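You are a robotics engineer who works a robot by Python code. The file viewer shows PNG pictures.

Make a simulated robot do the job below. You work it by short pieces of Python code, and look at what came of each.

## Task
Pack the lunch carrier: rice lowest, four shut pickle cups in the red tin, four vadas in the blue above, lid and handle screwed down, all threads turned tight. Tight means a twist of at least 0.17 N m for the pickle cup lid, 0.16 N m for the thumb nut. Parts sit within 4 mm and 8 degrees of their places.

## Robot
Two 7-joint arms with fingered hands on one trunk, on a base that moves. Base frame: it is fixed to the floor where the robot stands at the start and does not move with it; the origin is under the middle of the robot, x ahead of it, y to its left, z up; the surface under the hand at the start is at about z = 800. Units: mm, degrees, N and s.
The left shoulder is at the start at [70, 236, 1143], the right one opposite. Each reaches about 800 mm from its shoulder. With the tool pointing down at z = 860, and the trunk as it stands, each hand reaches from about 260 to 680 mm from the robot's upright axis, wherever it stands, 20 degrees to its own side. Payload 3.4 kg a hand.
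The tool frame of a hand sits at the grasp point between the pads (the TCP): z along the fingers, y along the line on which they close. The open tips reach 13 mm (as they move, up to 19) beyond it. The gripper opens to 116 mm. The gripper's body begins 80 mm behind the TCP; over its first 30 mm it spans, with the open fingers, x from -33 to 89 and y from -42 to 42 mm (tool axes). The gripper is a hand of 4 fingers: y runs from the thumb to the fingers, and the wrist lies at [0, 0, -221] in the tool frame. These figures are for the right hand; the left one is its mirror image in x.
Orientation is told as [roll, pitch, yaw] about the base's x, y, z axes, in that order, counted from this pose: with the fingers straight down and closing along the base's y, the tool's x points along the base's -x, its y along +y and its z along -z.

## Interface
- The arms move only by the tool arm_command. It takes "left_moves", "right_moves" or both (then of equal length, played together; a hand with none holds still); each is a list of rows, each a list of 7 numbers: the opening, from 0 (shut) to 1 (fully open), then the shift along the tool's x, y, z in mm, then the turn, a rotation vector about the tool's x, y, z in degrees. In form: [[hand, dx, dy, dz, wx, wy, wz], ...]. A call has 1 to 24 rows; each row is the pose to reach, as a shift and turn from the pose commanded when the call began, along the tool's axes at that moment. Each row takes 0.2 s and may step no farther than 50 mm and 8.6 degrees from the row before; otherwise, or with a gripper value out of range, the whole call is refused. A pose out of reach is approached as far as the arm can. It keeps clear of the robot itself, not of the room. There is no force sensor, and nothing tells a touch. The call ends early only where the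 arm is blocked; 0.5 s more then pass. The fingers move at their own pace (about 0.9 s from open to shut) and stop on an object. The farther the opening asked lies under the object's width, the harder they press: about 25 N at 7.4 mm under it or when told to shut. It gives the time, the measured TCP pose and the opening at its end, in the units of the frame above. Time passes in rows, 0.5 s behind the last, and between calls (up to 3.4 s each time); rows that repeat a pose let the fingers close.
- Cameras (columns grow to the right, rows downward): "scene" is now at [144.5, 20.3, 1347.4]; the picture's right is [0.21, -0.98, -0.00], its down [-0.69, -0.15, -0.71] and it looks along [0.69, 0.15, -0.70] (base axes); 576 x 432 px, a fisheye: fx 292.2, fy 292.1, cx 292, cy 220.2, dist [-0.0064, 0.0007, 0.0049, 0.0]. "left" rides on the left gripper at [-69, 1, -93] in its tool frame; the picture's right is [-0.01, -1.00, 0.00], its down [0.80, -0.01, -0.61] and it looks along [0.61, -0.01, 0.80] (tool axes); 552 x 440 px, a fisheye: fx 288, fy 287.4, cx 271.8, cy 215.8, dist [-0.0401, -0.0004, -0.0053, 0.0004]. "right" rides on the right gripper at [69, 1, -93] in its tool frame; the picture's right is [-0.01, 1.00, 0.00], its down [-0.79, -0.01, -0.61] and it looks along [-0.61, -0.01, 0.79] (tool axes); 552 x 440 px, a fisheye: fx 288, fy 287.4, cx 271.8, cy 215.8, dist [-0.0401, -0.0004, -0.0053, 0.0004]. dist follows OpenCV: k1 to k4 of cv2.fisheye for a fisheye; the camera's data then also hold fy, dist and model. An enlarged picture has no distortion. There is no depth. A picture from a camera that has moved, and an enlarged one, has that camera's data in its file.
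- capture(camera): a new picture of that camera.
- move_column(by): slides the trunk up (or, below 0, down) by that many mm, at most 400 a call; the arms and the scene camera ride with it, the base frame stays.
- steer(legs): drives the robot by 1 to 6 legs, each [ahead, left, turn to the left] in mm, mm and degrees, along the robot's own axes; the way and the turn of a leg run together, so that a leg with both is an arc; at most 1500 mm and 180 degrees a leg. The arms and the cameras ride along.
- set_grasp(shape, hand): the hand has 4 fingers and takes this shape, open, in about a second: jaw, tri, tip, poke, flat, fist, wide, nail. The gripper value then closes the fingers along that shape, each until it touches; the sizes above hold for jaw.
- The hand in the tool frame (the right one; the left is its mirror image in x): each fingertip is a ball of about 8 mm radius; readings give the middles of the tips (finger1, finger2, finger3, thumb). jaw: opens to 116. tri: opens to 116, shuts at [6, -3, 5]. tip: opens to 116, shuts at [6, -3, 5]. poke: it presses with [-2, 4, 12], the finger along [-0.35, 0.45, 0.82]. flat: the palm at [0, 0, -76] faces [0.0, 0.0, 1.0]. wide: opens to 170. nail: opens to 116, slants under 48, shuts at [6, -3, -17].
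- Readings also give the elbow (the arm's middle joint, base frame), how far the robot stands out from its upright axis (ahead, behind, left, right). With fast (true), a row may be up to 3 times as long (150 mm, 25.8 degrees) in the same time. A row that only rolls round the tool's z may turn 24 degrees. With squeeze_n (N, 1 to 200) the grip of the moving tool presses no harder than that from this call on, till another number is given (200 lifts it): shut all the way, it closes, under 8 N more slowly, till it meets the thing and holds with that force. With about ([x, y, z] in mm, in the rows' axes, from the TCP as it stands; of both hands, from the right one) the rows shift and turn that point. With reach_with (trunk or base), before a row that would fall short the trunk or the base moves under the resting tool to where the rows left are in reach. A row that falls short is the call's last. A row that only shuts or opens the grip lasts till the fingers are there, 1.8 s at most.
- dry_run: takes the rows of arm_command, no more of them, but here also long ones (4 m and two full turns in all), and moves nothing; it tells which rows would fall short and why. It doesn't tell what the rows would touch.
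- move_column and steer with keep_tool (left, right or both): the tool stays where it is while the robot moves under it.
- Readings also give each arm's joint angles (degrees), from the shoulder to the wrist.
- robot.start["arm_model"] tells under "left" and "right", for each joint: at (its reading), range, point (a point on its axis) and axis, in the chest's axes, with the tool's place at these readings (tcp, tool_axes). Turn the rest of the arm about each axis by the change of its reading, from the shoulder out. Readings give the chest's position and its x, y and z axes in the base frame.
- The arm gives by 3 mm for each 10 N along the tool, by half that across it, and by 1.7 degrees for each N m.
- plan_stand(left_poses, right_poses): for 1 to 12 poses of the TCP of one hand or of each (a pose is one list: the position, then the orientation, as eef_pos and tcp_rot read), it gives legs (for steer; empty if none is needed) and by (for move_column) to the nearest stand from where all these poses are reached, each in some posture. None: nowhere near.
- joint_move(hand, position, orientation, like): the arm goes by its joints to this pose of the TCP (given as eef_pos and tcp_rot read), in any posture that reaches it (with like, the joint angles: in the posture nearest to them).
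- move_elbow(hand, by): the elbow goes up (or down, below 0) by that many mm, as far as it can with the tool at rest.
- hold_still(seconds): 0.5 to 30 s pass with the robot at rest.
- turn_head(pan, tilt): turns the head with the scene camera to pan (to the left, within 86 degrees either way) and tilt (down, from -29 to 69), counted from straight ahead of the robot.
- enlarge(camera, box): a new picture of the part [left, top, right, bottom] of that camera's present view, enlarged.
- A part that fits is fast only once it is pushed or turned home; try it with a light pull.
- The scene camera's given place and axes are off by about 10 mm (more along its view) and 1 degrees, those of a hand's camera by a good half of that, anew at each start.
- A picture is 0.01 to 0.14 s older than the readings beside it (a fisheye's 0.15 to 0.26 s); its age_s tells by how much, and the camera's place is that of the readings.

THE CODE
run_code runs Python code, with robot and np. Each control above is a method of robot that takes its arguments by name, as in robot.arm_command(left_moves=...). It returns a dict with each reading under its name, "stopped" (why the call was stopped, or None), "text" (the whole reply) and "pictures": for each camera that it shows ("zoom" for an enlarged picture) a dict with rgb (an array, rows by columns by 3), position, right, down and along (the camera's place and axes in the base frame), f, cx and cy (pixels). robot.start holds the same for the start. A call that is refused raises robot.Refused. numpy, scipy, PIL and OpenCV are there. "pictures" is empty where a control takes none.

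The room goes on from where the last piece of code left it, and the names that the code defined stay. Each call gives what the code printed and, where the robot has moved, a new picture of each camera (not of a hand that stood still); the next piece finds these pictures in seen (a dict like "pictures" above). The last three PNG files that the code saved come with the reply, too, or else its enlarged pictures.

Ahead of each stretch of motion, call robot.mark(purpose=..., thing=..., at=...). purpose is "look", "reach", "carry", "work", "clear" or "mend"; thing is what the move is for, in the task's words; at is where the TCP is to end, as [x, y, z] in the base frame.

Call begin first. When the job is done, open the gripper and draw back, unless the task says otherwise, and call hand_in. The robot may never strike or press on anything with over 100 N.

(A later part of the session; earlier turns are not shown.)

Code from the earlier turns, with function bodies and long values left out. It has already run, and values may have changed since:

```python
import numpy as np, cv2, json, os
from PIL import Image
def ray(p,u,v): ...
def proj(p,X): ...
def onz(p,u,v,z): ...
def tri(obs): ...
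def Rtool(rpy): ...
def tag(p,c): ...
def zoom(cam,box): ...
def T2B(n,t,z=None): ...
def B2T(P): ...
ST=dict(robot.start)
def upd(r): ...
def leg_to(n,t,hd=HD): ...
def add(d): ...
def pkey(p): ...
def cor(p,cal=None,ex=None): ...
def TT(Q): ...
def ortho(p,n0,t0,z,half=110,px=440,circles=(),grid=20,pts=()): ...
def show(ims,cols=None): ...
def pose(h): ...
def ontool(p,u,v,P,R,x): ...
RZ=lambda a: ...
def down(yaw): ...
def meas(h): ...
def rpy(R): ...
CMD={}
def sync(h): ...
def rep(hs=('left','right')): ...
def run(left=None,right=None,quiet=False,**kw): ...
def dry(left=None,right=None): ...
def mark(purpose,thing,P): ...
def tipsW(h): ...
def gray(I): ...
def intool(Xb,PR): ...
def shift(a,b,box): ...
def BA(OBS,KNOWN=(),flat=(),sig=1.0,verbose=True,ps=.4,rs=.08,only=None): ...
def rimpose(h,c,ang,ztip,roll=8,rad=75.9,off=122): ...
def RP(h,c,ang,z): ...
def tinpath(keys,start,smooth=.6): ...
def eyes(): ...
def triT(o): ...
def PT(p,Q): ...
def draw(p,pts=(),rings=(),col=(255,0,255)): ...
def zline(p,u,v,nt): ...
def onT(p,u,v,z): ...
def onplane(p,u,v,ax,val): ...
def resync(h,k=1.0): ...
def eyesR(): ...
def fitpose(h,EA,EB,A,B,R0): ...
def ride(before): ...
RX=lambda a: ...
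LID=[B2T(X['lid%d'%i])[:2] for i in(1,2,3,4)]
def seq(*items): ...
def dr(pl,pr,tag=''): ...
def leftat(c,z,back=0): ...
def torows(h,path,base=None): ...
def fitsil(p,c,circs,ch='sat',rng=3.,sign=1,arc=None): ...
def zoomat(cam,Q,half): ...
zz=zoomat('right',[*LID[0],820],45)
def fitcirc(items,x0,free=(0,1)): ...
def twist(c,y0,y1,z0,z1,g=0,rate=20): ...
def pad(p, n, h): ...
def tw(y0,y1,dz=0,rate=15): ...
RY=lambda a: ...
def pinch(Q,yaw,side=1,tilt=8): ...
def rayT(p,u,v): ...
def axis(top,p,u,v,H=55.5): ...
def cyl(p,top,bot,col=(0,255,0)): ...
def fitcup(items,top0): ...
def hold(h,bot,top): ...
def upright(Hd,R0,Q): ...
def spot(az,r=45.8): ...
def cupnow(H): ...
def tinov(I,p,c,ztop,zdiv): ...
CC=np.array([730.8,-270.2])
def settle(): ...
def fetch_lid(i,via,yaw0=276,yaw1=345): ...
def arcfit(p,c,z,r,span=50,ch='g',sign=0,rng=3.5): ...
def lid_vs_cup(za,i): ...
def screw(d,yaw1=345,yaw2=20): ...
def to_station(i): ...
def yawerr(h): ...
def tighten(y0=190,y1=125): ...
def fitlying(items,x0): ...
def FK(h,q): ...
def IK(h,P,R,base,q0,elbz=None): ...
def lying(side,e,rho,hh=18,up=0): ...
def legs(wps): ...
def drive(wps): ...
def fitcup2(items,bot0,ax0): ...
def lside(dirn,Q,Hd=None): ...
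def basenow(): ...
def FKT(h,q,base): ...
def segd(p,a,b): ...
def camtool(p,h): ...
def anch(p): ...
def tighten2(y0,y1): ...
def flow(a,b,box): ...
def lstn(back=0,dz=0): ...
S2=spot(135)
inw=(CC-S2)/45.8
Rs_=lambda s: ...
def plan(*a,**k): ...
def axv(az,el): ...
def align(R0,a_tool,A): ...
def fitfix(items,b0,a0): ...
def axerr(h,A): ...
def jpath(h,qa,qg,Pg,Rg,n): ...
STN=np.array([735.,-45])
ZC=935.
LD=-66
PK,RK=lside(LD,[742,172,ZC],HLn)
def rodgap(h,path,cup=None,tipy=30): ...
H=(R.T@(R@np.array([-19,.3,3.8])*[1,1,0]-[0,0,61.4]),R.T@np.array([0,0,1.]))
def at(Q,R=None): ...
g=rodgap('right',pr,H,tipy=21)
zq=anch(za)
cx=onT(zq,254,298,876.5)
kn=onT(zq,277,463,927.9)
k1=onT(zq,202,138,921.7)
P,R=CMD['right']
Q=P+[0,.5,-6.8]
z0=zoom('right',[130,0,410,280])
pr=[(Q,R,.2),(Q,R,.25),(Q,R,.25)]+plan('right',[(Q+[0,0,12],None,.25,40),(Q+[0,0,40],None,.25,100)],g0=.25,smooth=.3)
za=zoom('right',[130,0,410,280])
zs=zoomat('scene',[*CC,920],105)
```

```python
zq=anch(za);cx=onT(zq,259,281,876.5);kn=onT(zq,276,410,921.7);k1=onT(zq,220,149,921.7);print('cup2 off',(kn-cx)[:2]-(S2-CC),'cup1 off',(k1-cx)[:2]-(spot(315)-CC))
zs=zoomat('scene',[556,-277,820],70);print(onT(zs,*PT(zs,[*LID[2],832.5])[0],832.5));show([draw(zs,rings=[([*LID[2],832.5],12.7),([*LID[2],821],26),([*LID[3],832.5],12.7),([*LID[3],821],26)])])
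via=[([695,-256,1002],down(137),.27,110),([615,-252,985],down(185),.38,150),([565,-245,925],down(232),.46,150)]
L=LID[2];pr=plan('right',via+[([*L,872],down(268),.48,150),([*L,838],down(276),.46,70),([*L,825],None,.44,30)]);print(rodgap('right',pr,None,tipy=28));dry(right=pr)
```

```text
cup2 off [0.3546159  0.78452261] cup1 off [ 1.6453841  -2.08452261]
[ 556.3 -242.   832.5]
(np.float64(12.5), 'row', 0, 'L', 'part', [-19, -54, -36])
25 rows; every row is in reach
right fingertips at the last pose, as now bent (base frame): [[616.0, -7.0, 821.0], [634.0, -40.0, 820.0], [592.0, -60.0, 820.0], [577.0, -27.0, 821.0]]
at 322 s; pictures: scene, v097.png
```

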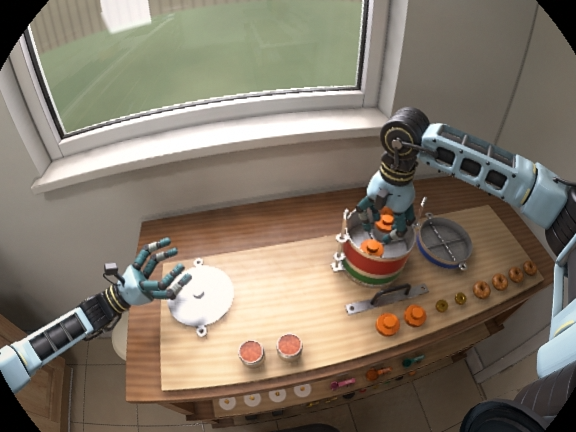

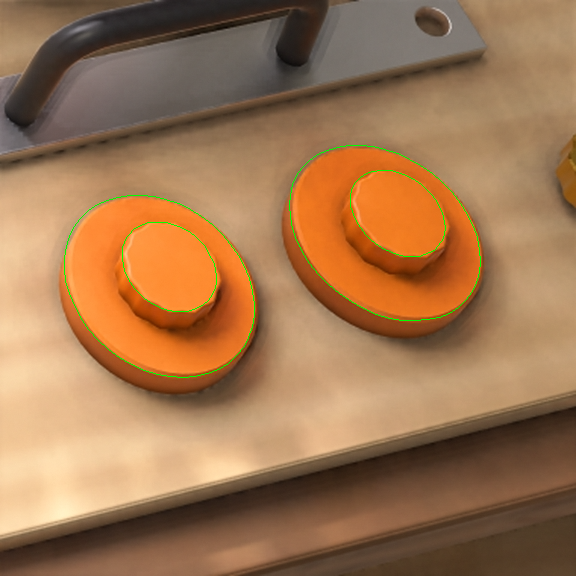

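```python
via=[([690,-256,1002],down(139),.27,130),([615,-252,985],down(185),.38,170),([565,-245,925],down(232),.46,170)]
za=fetch_lid(2,via,yaw0=273);l,c,c2=lid_vs_cup(za,2)
```

```text
right at [ 556.  -240.9  825.3] [  0.1   0.2 -87.3] err [-0.3  1.1  0.3] [ 0.2  -0.09 -0.3 ] w 51.3 j [75, 74, -104, 127, -111, 70, -127]
right at [ 556.4 -240.5  825.7] [  0.1   0.2 -87.3] err [0.  1.5 0.7] [ 0.2  -0.09 -0.3 ] w 36.3 j [75, 74, -104, 127, -111, 70, -127]
[[19.0, 27.5, 4.7], [-18.7, 26.2, 4.9], [-19.3, -27.1, 4.3], [18.0, -25.9, 4.9]]
right at [557.   46.4 877.2] [  0.1   0.3 -15.3] err [ 2.5 -0.9  1.2] [ 0.17  0.26 -0.3 ] w 35.2 j [82, 16, -100, 110, -101, 81, -160]
right at [557.   46.5 877.2] [  0.1   0.3 -15.3] err [ 2.5 -0.8  1.2] [ 0.17  0.26 -0.3 ] w 35.2 j [82, 16, -100, 110, -101, 81, -160]
lid [554.97  44.67] 0.52 24.5 cup shoulder [554.58  45.66] 21.3 foot [554.38  45.66] 15.2 tcp [557.   46.5 877.2]
at 333 s; pictures: scene, right, v098.png, v099.png
```

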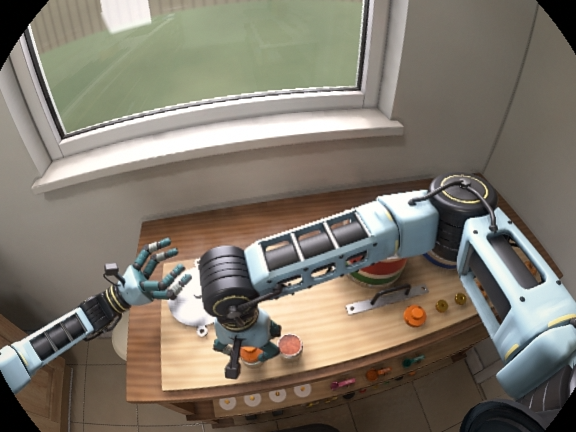

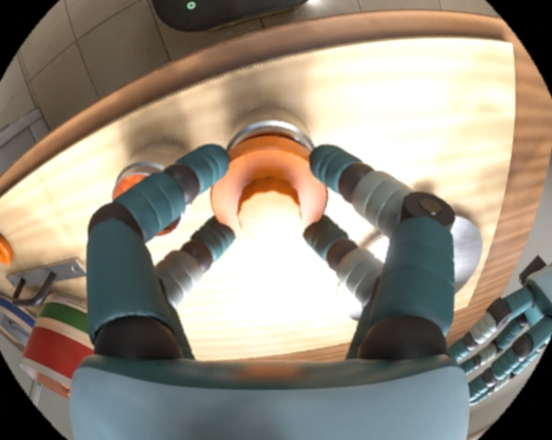

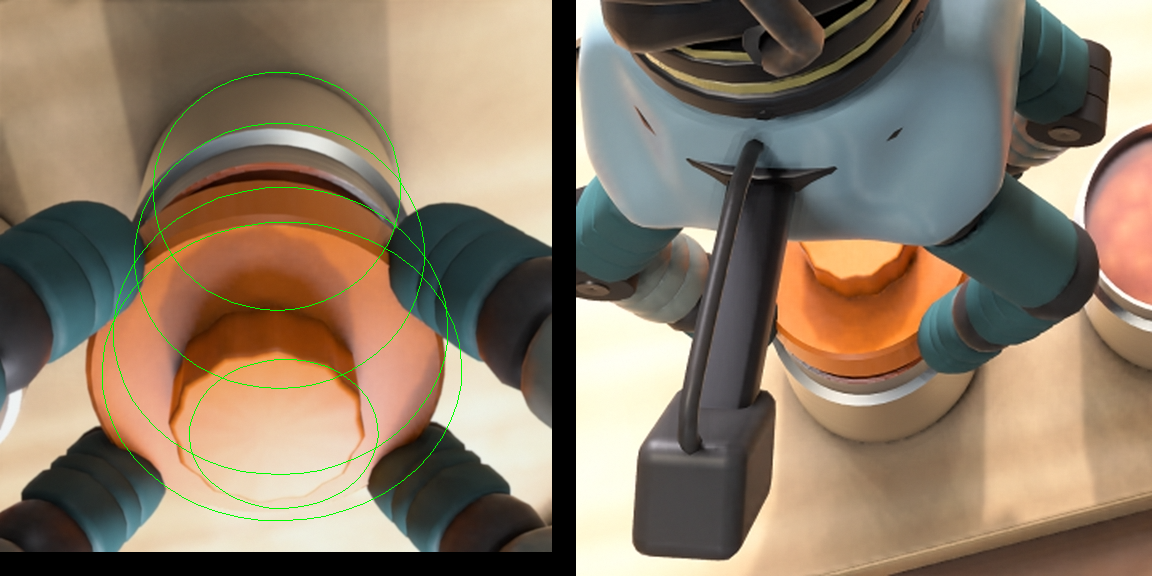

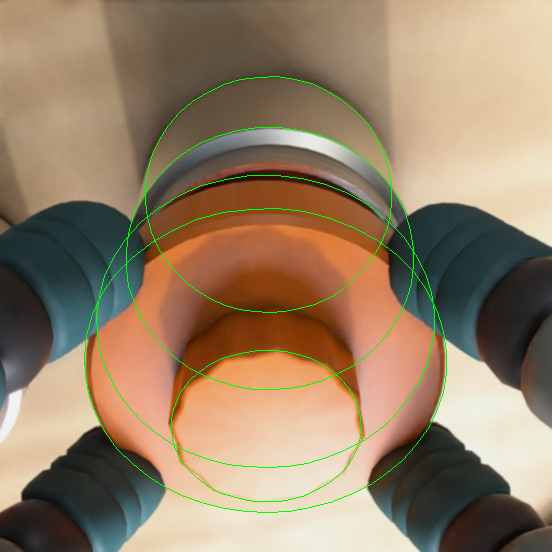

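```python
screw(np.array([-.8,1.0]))
```

```text
right at [556.4  50.1 857.5] [ 0.2 -0.2 19.9] err [2.7 1.7 2.5] [ 0.26 -0.12 -0.1 ] w 35.7 j [48, 13, -72, 108, -129, 106, 152]
z from 860.9 to 857.5
right at [556.4  50.  857.5] [ 0.2 -0.3 19.8] err [2.7 1.6 2.5] [ 0.29 -0.21 -0.2 ] w 35.7 j [48, 14, -72, 108, -129, 106, 152]
[[18.9, 23.6, 4.3], [-18.6, 23.3, 3.4], [-19.4, -24.9, 4.4], [18.9, -24.2, 3.7]]
at 339 s; pictures: scene, right, v100.png
```

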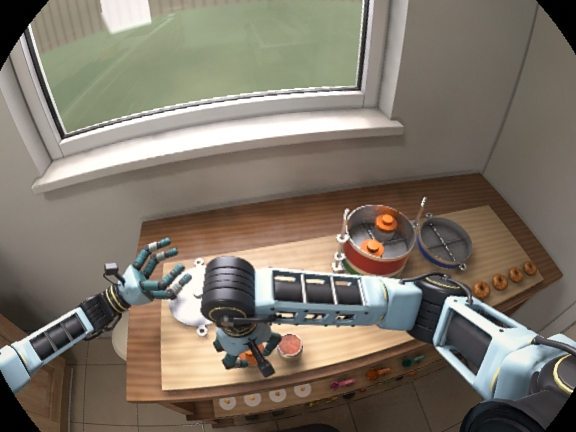

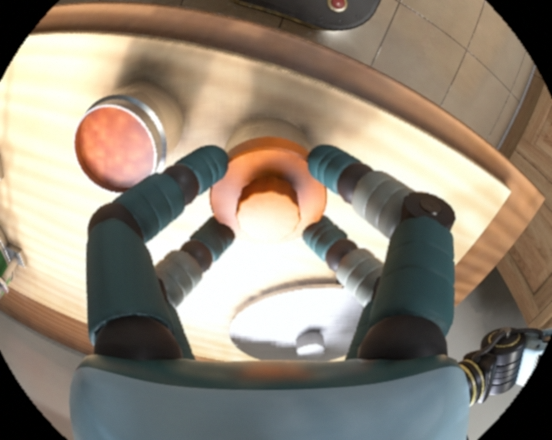

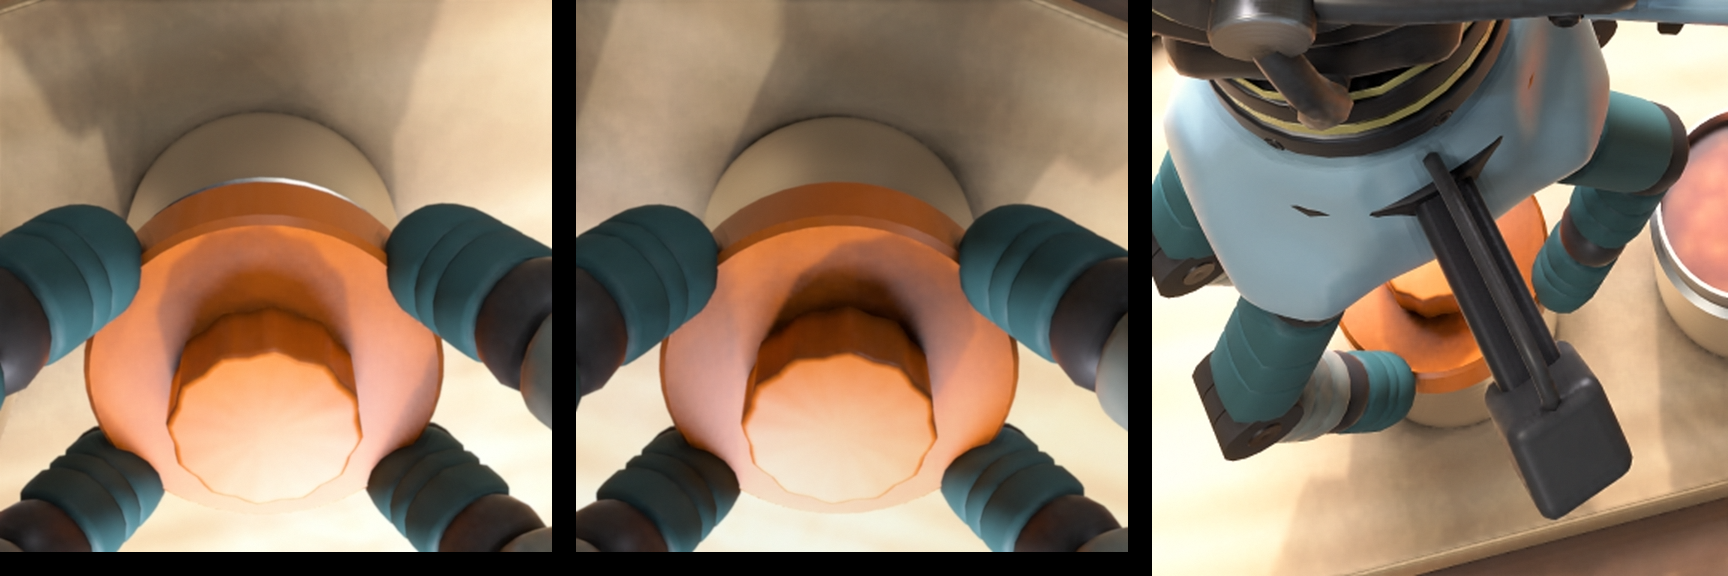

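```python
def regrip_lift(y0,y1):
    resync('right',.5);P,R=CMD['right'];c=P[:2];z=P[2]-.8
    mark('reach','pickle cup lid',[*c,z-3.5])
    tw=twist(c,y0,y1,z+1,z+1,g=.395,rate=23)
    run(right=[(P,R,.395),(P,R,.395)]+tw+[(np.array([*c,z-3.3]),down(y1),g) for g in(.395,.395,0,0,0)]);print(ST['right_fingertips'])
    if not 30<ST['right_width']<41: raise RuntimeError('width')
    za=zoom('right',[190,90,355,255]);show([za['rgb']])
regrip_lift(20,298)
```

```text
right at [555.5  48.6 850.9] [  0.    0.  -62.1] err [ 0.5 -0.6 -1.3] [ 0.   0.  -0.1] w 35.5 j [80, 15, -102, 108, -104, 79, -113]
[[19.3, 26.7, 4.2], [-19.3, 24.1, 4.3], [-18.8, -21.3, 4.2], [18.9, -24.2, 3.7]]
at 345 s; pictures: scene, right, v101.png
```

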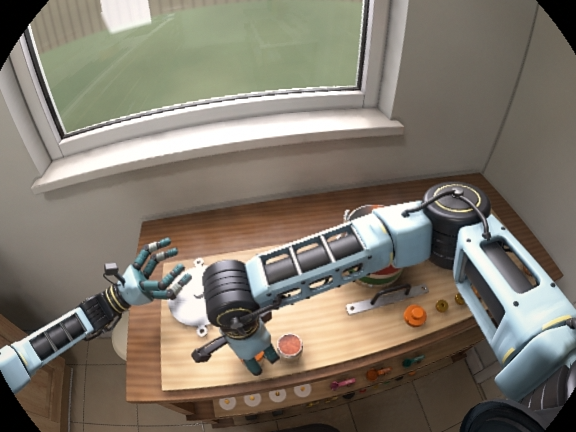

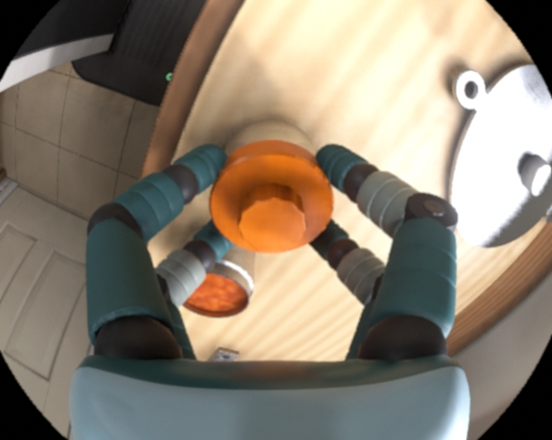

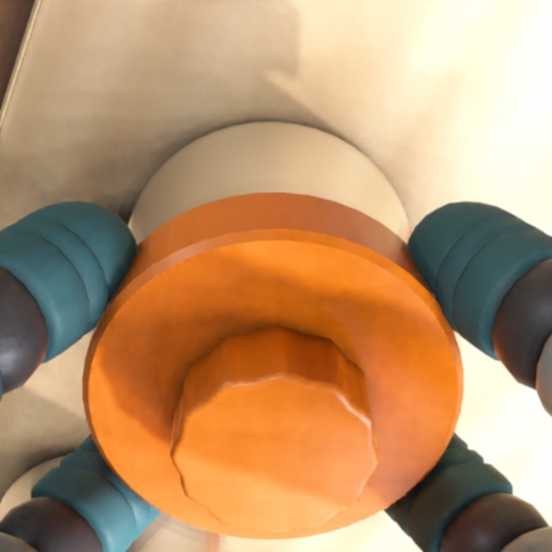

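```python
def to_station2(zb):
    resync('left',.5);P,R=CMD['right'];ZT=ZC+2+zb
    pr=plan('right',[(P+[2,0,22],None,0,60),(P+[50,-12,80],None,0,150),([720,-43,ZT],None,0,170),([*STN,ZT],None,0,60)],smooth=.5)
    P0,R0=lstn(0)
    pl=plan('left',[(lstn(105)[0]+[18,6,0],R0,.62,150),(lstn(50)[0],R0,.62,130),(P0,R0,.6,70)],smooth=.5);pl=pad(pl,len(pr)-4,'left')
    for i,(a,_,_) in enumerate(pl): print(int(np.linalg.norm((a-pr[min(i,len(pr)-1)][0])[:2])),end=' ')
    print(rodgap('right',pr));r=dry(left=pl,right=pr)
    if 'every row' not in r['text']: return
    mark('carry','pickle cup',[*STN,ZT])
    run(left=pl,right=pr,quiet=True);settle();rep()
    zl=zoom('left',[150,10,390,250]);show([zl['rgb']]);return zl
zl=to_station2(42)
```

```text
223 222 219 211 200 192 189 192 199 203 194 171 145 120 96 72 53 37 24 12 4 2 (np.float64(82.4), 'row', 12, 'L', 'part', [-19, -56, -36])
22 rows; every row is in reach
left fingertips at the last pose, as now bent (base frame): [[734.0, 240.0, 950.0], [737.0, 236.0, 912.0], [681.0, 181.0, 913.0], [677.0, 184.0, 951.0]]
right fingertips at the last pose, as now bent (base frame): [[710.0, 243.0, 974.0], [736.0, 216.0, 974.0], [705.0, 181.0, 974.0], [676.0, 205.0, 974.0]]
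left at [735.5 -43.6 931.5] [-178.1  -81.7  112.1] err [ 1.3 -0.5  2. ] [-0.38  0.13 -0.02] w 69.9 j [48, 31, -86, 83, -140, -30, -76]
right at [734.6 -45.8 977.8] [  0.    0.  -62.1] err [-0.4 -0.8 -1.2] [ 0.   0.  -0.1] w 35.5 j [91, 23, -90, 81, -89, 90, -150]
at 352 s; pictures: scene, right, left, v102.png
```

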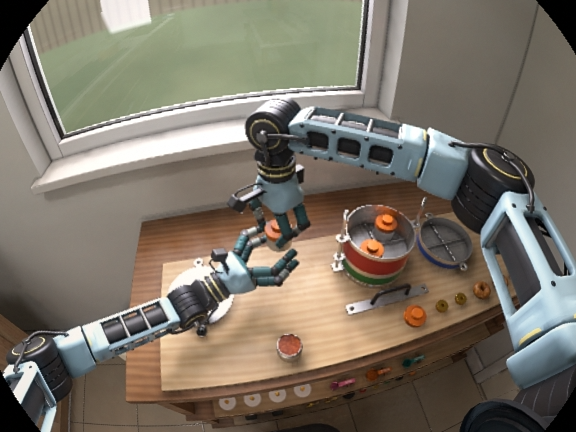

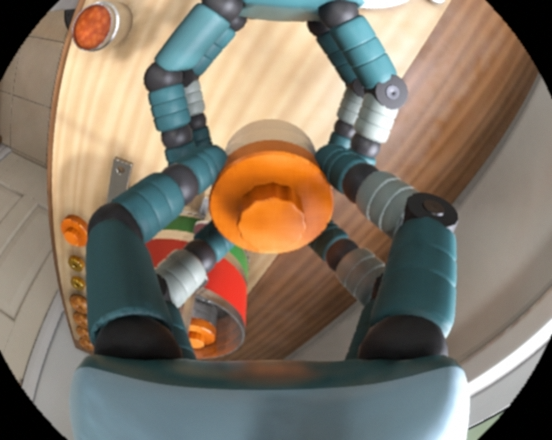

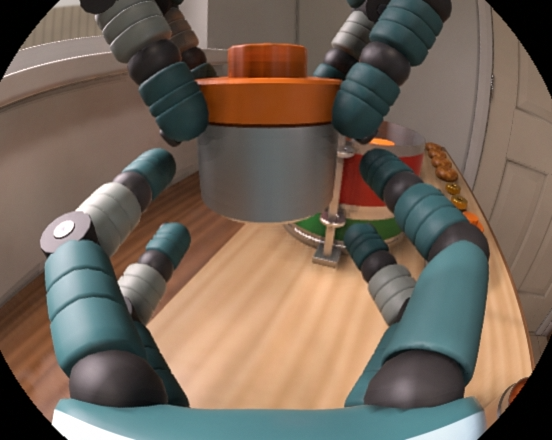

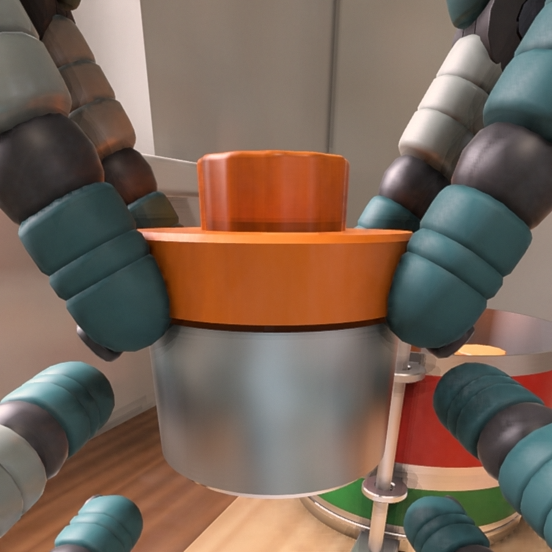

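```python
zlq=anch(zl);P,R=meas('left')
itL=[(zlq,[(240,152),(274,150),(310,152)],55.3,12.3,1),(zlq,[(200,324),(275,326),(350,323)],32,26,1),(zlq,[(210,484),(275,494),(340,484)],1.5,25,1)]
sides=[(zlq,[(152,360),(160,440),(395,360),(387,440)],24.7),(zlq,[(199,170),(201,222),(349,170),(347,222)],12.6)]
b2,ax2,e=fitcup2(itL,np.array([*STN,ZC]),np.array([0,0,1.]));print(b2.round(1),ax2.round(3),e);TL=tipsW('left');print(TL,TL[[0,3]].mean(0),tipsW('right'))
print('axis point at tip height rel pair, tool frame',(R.T@(b2+ax2*(TL[0,2]-b2[2])-TL[[0,3]].mean(0))).round(1),'h',TL[0,2]-b2[2])
```

```text
[738.  -47.5 938.3] [0.001 0.01  1.   ] [ 2.3  0.8  1.5  1.  -1.  -0.4 -3.2 -2.  -2.5  0.9  3.7  0.7  3.4  2.7
  4.3  3.   4.5]
[[776.1 -27.7 950.8]
 [777.6 -32.8 913.5]
 [699.6 -67.  914. ]
 [697.2 -63.2 951.2]] [736.65 -45.45 951.  ] [[748.6 -16.7 973.5]
 [764.9 -51.5 973.5]
 [724.6 -72.3 973.6]
 [704.3 -40.4 974.1]]
axis point at tip height rel pair, tool frame [0.5 0.5 2.2] h 12.507479307923063
at 352 s; pictures: none, as the robot has not moved
```

```python
PL,RL=CMD['left'];mark('work','pickle cup lid',CMD['right'][0])
run(left=[(PL,RL,g) for g in(.45,.3,.3,.3)]);print(ST['left_fingertips'])
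tighten2(298,227)
```

```text
left at [735.6 -43.9 931.2] [-177.8  -81.8  111.9] err [ 1.4 -0.7  1.7] [-0.3   0.21  0.08] w 38.9 j [48, 30, -86, 83, -140, -30, -76]
[[-18.6, 30.4, 4.6], [18.8, 14.4, 0.7], [18.2, -14.4, 1.0], [-18.4, -29.7, 4.6]]
left at [734.5 -41.1 930.9] [-178.1  -81.8  111.9] err [0.3 2.  1.4] [-0.29  0.17 -0.22] w 37.4 j [48, 31, -87, 82, -140, -31, -75]
right at [736.3 -48.9 977.5] [ 3.000e-01 -1.000e-01 -1.332e+02] err [ 1.3 -3.9 -1.1] [-0.28 -0.15 -0.2 ] w 35.4 j [91, 23, -90, 81, -90, 91, -80]
twist left -0.30 right -0.10 deg -> 0.17 / -0.06 Nm
at 356 s; pictures: scene, right, left, v103.png
```

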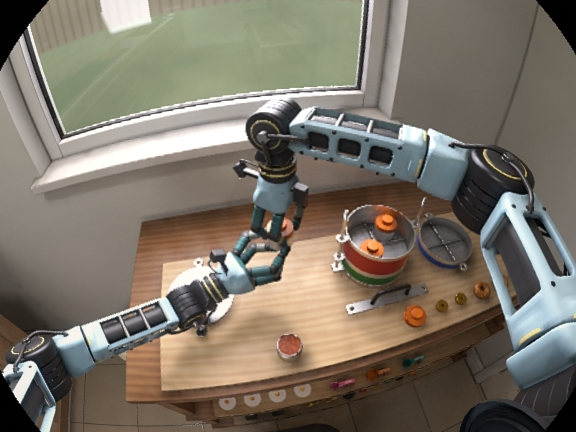

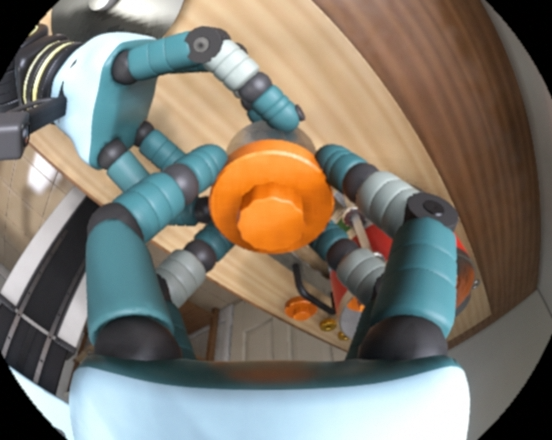

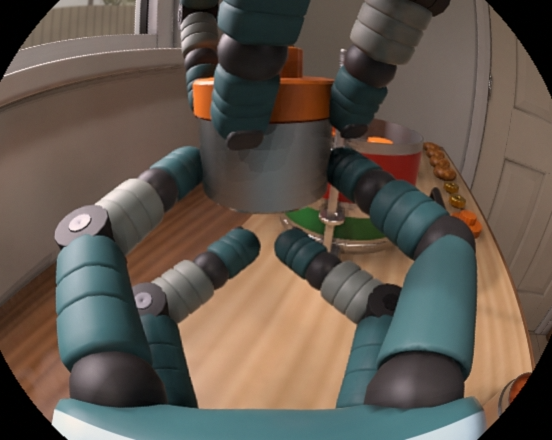

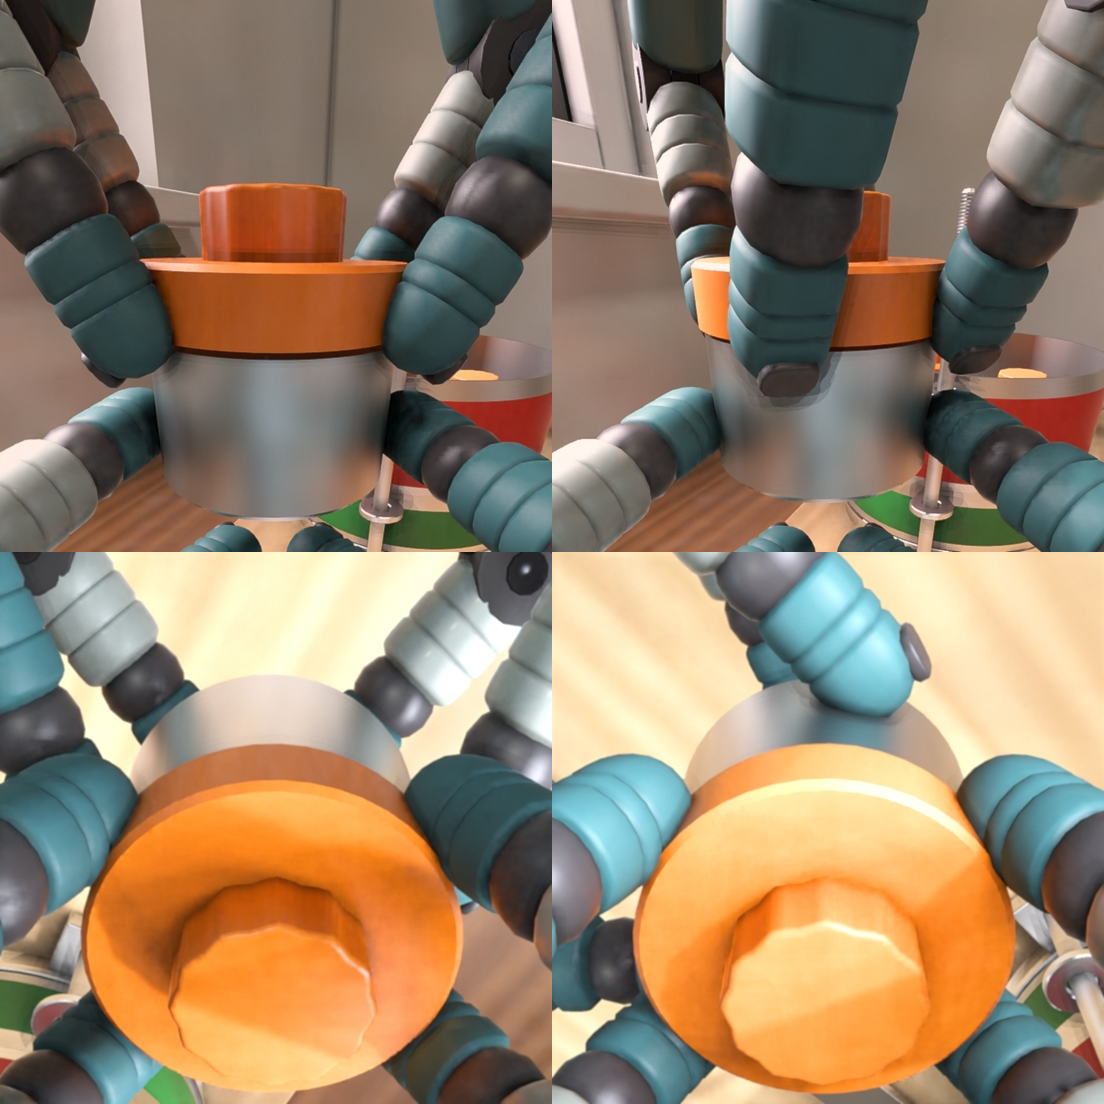

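```python
PL,RL=CMD['left'];P,R=CMD['right'];u=np.array([np.cos(np.radians(LD)),np.sin(np.radians(LD)),0])
run(left=[(PL+u*d,RL,.3) for d in(2,4,5,5)],right=[(P,down(y),0) for y in(223,217,212,209)],quiet=True);rep();l1,r1=yawerr('left'),yawerr('right');print(l1,r1,ST['left_fingertips'])
zl=zoom('left',[150,0,390,240]);za=zoom('right',[190,90,355,255]);show([zl['rgb'],za['rgb']])
```

```text
left at [735.8 -46.3 931. ] [-178.6  -81.7  112.4] err [-0.5  1.4  1.5] [-0.35  0.06 -0.21] w 37.8 j [49, 30, -87, 82, -140, -31, -75]
right at [735.8 -48.1 978.8] [ 2.000e-01  1.000e-01 -1.514e+02] err [ 0.8 -3.1  0.2] [-0.13 -0.18 -0.4 ] w 35.4 j [91, 23, -90, 81, -90, 91, -61]
-0.214132712469546 -0.40017402522894224 [[-18.6, 30.4, 4.6], [19.0, 9.9, 0.0], [19.2, -11.5, 0.8], [-19.0, -29.2, 3.5]]
at 358 s; pictures: scene, right, left, v104.png
```

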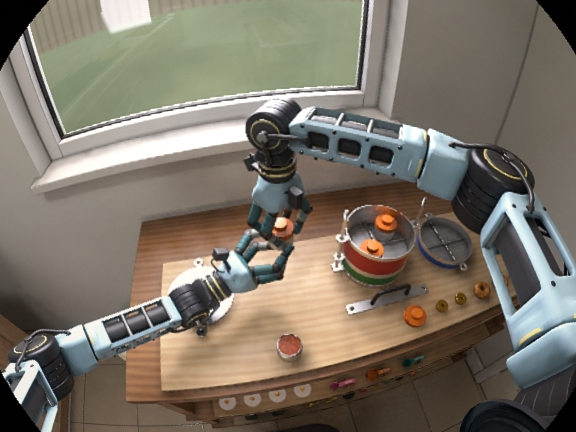

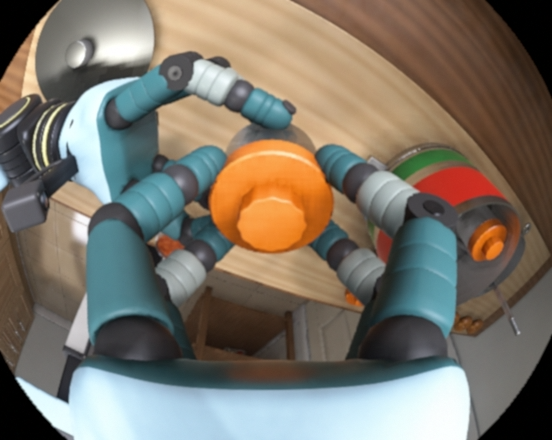

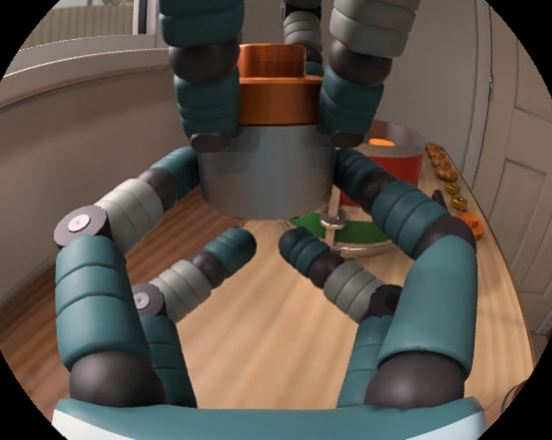

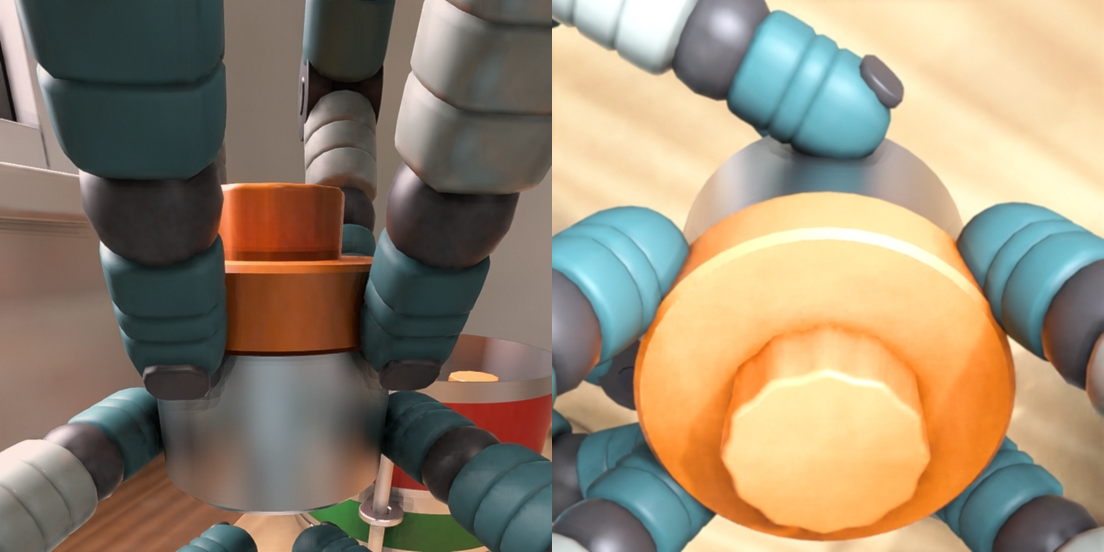

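```python
import matplotlib
def prof(im,x0,x1,y0,y1):
    a=np.asarray(im).astype(float)[y0:y1,x0:x1];return a.mean(1)
def gap(im,x,y0,y1,tag):
    p=prof(im,x-6,x+6,y0,y1);print(tag,[ '%d/%d'%(v[0],v[2]) for v in p])
I75=Image.open('v075.png');I103=Image.open('v103.png');I104=Image.open('v104.png');I76=Image.open('v076.png')
gap(I75,265,350,370,'cup2 before');gap(I75,552+275,350,370,'cup2 after');gap(I103,275,346,366,'cup3 before');gap(I103,552+300,340,360,'cup3 mid');gap(I104,290,346,366,'cup3 now')
zz=zoom('left',[235,95,325,150]);show([zz['rgb']])
```

```text
Traceback (most recent call last):
  File "code158", line 1, in <module>
    import matplotlib
ModuleNotFoundError: No module named 'matplotlib'
at 358 s; pictures: none, as the robot has not moved
```

```python
def gap(im,x,y0,y1,tag):
    p=np.asarray(im).astype(float)[y0:y1,x-6:x+6].mean(1);print(tag,' '.join('%d/%d'%(v[0],v[2]) for v in p))
I75=Image.open('v075.png');I103=Image.open('v103.png');I104=Image.open('v104.png')
gap(I75,265,350,370,'cup2 before');gap(I75,552+275,350,370,'cup2 after');gap(I103,275,346,366,'cup3 before');gap(I103,552+300,340,360,'cup3 mid');gap(I104,290,346,366,'cup3 now')
zz=zoom('left',[235,95,325,150]);show([zz['rgb']])
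```

```text
cup2 before 119/26 119/26 120/26 120/26 119/31 110/39 71/29 53/31 49/33 43/26 44/25 44/23 45/22 42/20 40/20 70/55 120/107 118/106 117/105 118/105
cup2 after 167/33 165/35 161/47 114/31 61/11 51/18 49/19 48/16 44/14 48/26 94/80 121/113 115/109 120/113 127/120 128/121 128/121 128/121 132/126 133/127
cup3 before 170/32 170/32 169/32 169/32 169/32 168/37 157/45 91/10 50/0 47/8 45/9 44/9 40/12 53/38 111/109 132/138 124/133 133/141 138/146 138/145
cup3 mid 145/37 145/37 145/37 145/37 145/39 144/47 100/21 56/0 49/0 43/3 58/32 112/99 134/129 128/125 127/125 128/125 131/128 136/133 137/134 137/134
cup3 now 152/32 152/32 150/32 148/34 144/43 89/10 50/0 46/0 40/3 50/27 97/88 124/124 117/120 117/120 117/119 124/127 131/134 130/133 130/132 131/134
at 358 s; pictures: v105.png
```

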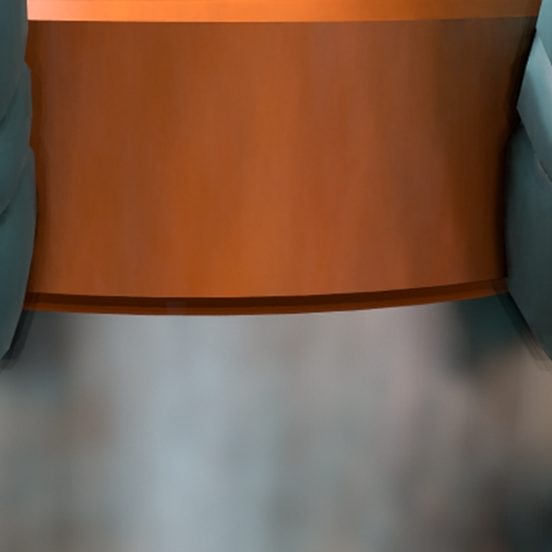

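```python
def snap():
    d={k:np.array(ST[k]) for k in('right_joint angles','left_joint angles','right_tcp_rot','left_tcp_rot','right_eef_pos','left_eef_pos')}
    d['za']=zoom('right',[190,90,355,255]);d['zb']=zoom('right',[340,20,540,330]);d['zl']=zoom('left',[20,0,200,140]);return d
s0=snap();PL,RL=CMD['left']
run(left=[(PL,RL,.45),(PL,RL,.52),(PL,RL,.52)],quiet=True);rep();s1=snap()
for k in list(s0)[:6]: print(k,s0[k],(s1[k]-s0[k]).round(2))
show([s0['za']['rgb'],s1['za']['rgb']]);zl=zoom('left',[150,0,390,240]);show([zl['rgb']])
```

```text
left at [737.5 -47.3 931.1] [-178.   -81.7  112. ] err [1.3 0.5 1.6] [-0.39  0.14 -0.02] w 59.2 j [48, 30, -86, 82, -140, -30, -76]
right at [735.1 -46.4 977.1] [-1.000e-01  2.000e-01 -1.513e+02] err [ 0.1 -1.4 -1.5] [ 0.18 -0.13 -0.3 ] w 35.4 j [91, 23, -90, 81, -89, 90, -61]
right_joint angles [ 91.   23.  -89.7  81.1 -89.6  90.7 -61.3] [-0.1  0.1  0.1  0.1  0.2 -0.2  0.1]
left_joint angles [  48.8   29.7  -86.8   81.5 -140.1  -30.9  -75.1] [-0.4 -0.1  0.5  0.2  0.3  0.6 -0.6]
right_tcp_rot [ 2.000e-01  1.000e-01 -1.312e+02] [-0.3  0.1  0.1]
left_tcp_rot [-178.6  -81.7  132.6] [ 0.6  0.  -0.4]
right_eef_pos [707.2 208.9 978.8] [-1.3  1.4 -1.7]
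left_eef_pos [706.5 210.6 931. ] [ 2.  -0.3  0.1]
at 360 s; pictures: scene, left, v106.png, v107.png
```

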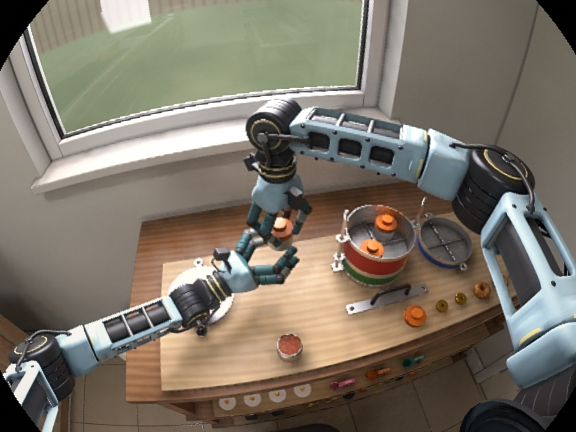

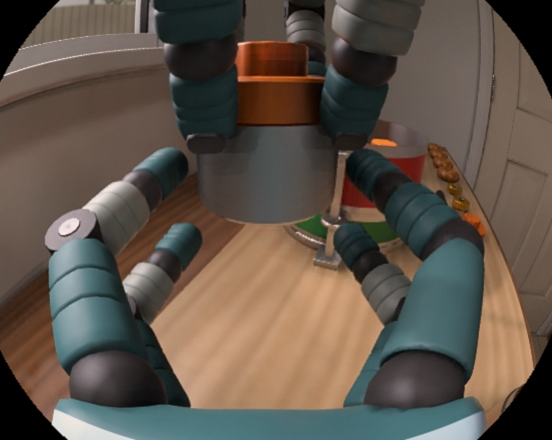

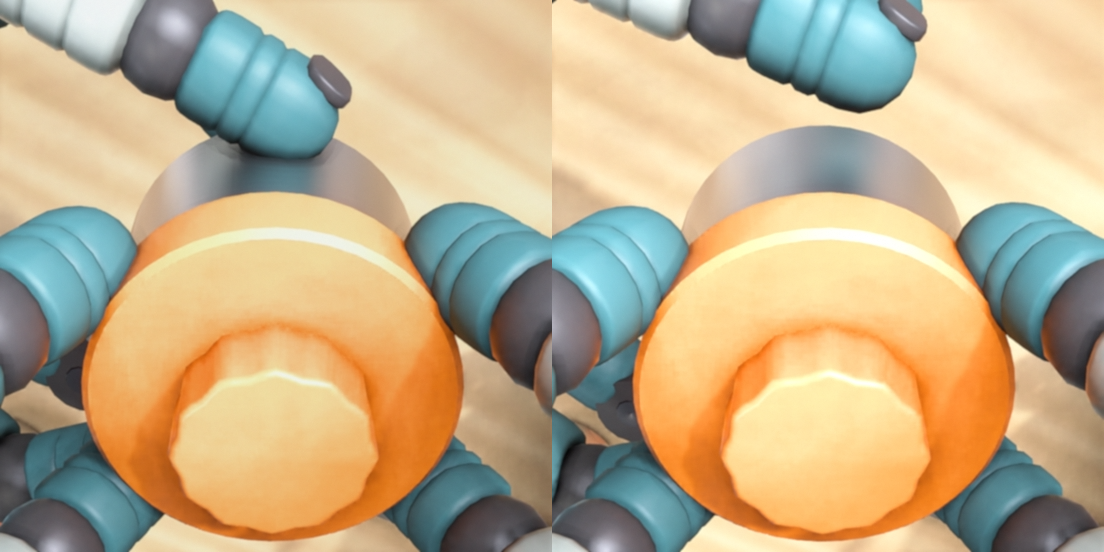

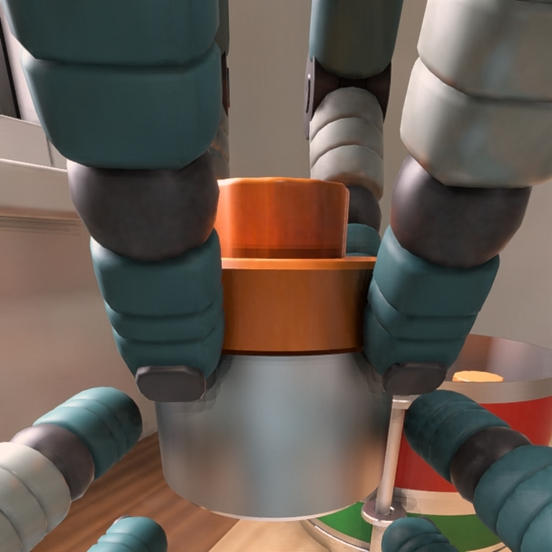

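```python
from scipy.ndimage import map_coordinates as mc
def lobes(rgb,ref,zk,c):
    """phase (deg, ccw from above) of the 12 lobes of the knob outline; ref gives the camera geometry"""
    A=cv2.GaussianBlur(np.asarray(rgb).astype(np.float32)[...,1],(0,0),.8);P,R=meas('right');a=np.radians(np.arange(0,360,1.));rr=np.arange(10.5,14.5,.05)
    Q=np.stack([c[0]+np.outer(np.cos(a),rr),c[1]+np.outer(np.sin(a),rr),np.full((360,len(rr)),zk)],-1).reshape(-1,3);uv=PT(ref,Q)
    I=mc(A,[uv[:,1],uv[:,0]],order=1).reshape(360,-1);G=np.abs(np.gradient(I,axis=1))**2;r=(G*rr).sum(1)/G.sum(1)
    ph=(r*np.exp(-12j*a)).sum();return round(-np.degrees(np.angle(ph))/12,2),round(abs(ph)/180,2)
ref=anch(s1['za']);P,R=meas('right');zk=P[2]+13.3;c=onT(ref,274,452,zk);print(c,P)
for tg,im in(('loaded',s0['za']['rgb']),('free',s1['za']['rgb']),('before twist',np.asarray(I103)[552:,:552]),('after twist 1',np.asarray(I103)[552:,552:])): print(tg,lobes(im,ref,zk,c))
print('bg',flow(s0['zb'],s1['zb'],(20,20,300,300)),s0['zb']['f'])
```

```text
[737.1 -46.4 990.4] [735.09843602 -46.38091599 977.1       ]
loaded (np.float64(-2.19), np.float64(0.25))
free (np.float64(-3.1), np.float64(0.24))
before twist (np.float64(-4.86), np.float64(0.32))
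after twist 1 (np.float64(-2.63), np.float64(0.23))
bg [2.47 3.11] 192.9
at 360 s; pictures: none, as the robot has not moved
```

```python
PL,RL=CMD['left'];PL=PL+1.5*u+.6*np.array([-u[1],u[0],0])
mark('work','pickle cup lid',CMD['right'][0])
run(left=[(PL,RL,g) for g in(.52,.4,0,0,0,0)],quiet=True);rep();print(ST['left_fingertips']);s2=snap()
P,R=CMD['right'];run(right=[(P,down(y),0) for y in(205,200)],quiet=True);rep();s3=snap()
for k in list(s0)[:6]: print(k,s2[k],(s3[k]-s2[k]).round(2))
print(lobes(s2['za']['rgb'],ref,zk,c),lobes(s3['za']['rgb'],ref,zk,c),'left bg',flow(s2['zl'],s3['zl'],(20,20,400,300)),s2['zl']['f'])
zl=zoom('left',[150,0,390,240]);show([zl['rgb'],s3['za']['rgb']])
```

```text
left at [737.2 -47.4 931.9] [-178.5  -81.9  112.7] err [-0.2  1.5  2.4] [-0.18  0.15  0.19] w 36.4 j [48, 29, -86, 82, -140, -30, -76]
right at [735.2 -46.  977.2] [-1.000e-01  4.000e-01 -1.516e+02] err [ 0.2 -1.  -1.4] [ 0.28 -0.3  -0.6 ] w 35.4 j [91, 23, -90, 81, -89, 90, -61]
[[-19.3, 29.9, 4.4], [19.3, 4.7, -2.0], [19.1, -5.8, -2.2], [-18.6, -28.8, 3.6]]
left at [736.4 -48.3 931.5] [-178.9  -81.8  112.1] err [-0.9  0.6  2. ] [-0.24  0.06 -0.81] w 36.2 j [49, 29, -87, 81, -140, -31, -75]
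right at [735.7 -45.5 977.6] [   0.     0.2 -159.3] err [ 0.7 -0.5 -1. ] [ 0.07 -0.19  0.7 ] w 35.4 j [91, 23, -90, 81, -90, 91, -53]
right_joint angles [ 90.9  23.1 -89.5  81.2 -89.4  90.5 -61.1] [ 0.1 -0.4 -0.1 -0.3 -0.1  0.3  8. ]
left_joint angles [  48.3   29.4  -86.1   81.7 -139.6  -29.9  -76. ] [ 0.9  0.  -1.  -0.4 -0.7 -0.9  1.3]
right_tcp_rot [-1.000e-01  4.000e-01 -1.314e+02] [ 0.1 -0.2 -7.7]
left_tcp_rot [-178.5  -81.9  132.9] [-0.4  0.1 -0.6]
right_eef_pos [705.9 210.7 977.2] [0.3 0.6 0.4]
left_eef_pos [708.2 210.1 931.9] [-0.4 -1.1 -0.4]
(np.float64(-3.43), np.float64(0.24)) (np.float64(-1.24), np.float64(0.22)) left bg [-9.2  -0.31] 293.3
at 363 s; pictures: scene, right, left, v108.png
```

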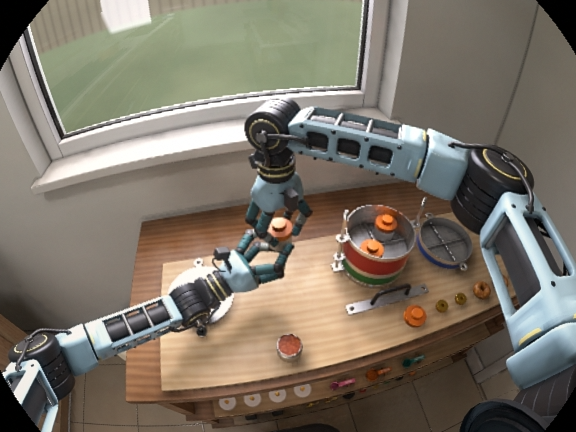

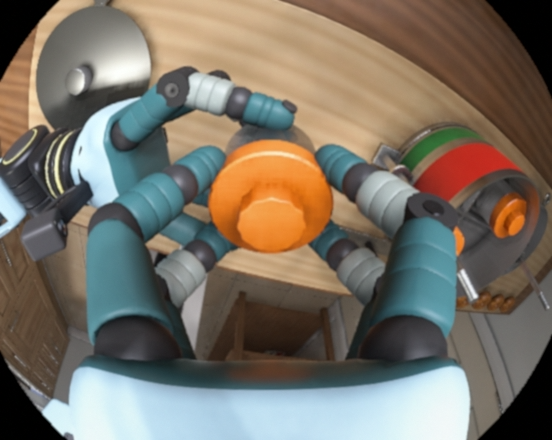

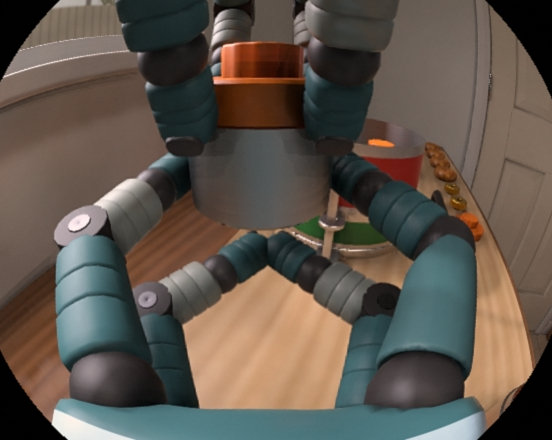

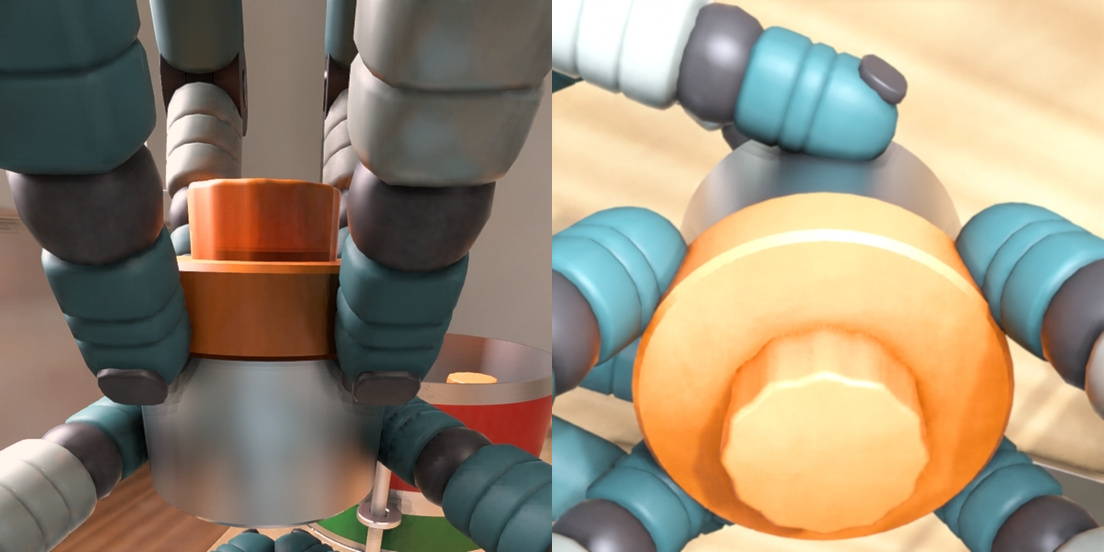

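```python
def setdown(yaw,zb,tilt=5):
    PL,RL=CMD['left'];P,R=CMD['right']
    pl=[(PL,RL,g) for g in(.3,.5,.62)]+plan('left',[(PL-55*u,None,.62,130),(PL-110*u+[18,6,0],None,.62,170),(PK,RK,.55,170)],g0=.62,smooth=.4)
    e=np.array([0,0,meas('right')[0][2]-P[2]])*.5
    Q=np.array([P[0],P[1],809+zb-.8])-e
    pr=pad(plan('right',[(Q+[0,0,15],down(yaw),0,110),(Q,None,0,30)],smooth=.4),8,'right')
    mark('carry','pickle cup',Q)
    run(left=pl,right=pr,quiet=True);rep(['right'])
    P,R=CMD['right'];K=P+R@[.7,.5,0];K[2]=P[2]+(877-809-zb)+.8;Pk,Rk=pinch(K,yaw,side=-1,tilt=tilt)
    mark('reach','pickle cup',Pk-[0,0,13])
    run(right=[(P,R,.42),(P,R,.42)]+plan('right',[(P+[0,0,24],None,.42,70),(Pk,Rk,.27,55,25)],g0=.42,smooth=.3),quiet=True);settle();rep(['right'])
    za=zoom('right',[190,130,355,295]);zq=anch(za);show([draw(zq,pts=list(tipsW('right'))+[[*K[:2],864.3]],rings=[([*K[:2],853],25.3)])]);return zq
zq=setdown(228,41.5)
```

```text
right at [735.  -44.9 850.4] [-1.000e-01  0.000e+00 -1.321e+02] err [0.  0.1 0.2] [ 0.07  0.07 -0.1 ] w 35.3 j [80, 20, -96, 75, -97, 78, -82]
right at [749.4 -30.4 882.9] [  -0.4    5.1 -132.1] err [ 1.2  0.6 -0.9] [ 0.34  0.23 -0.06] w 31.3 j [82, 22, -94, 78, -97, 77, -82]
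at 373 s; pictures: scene, right, left, v109.png
```

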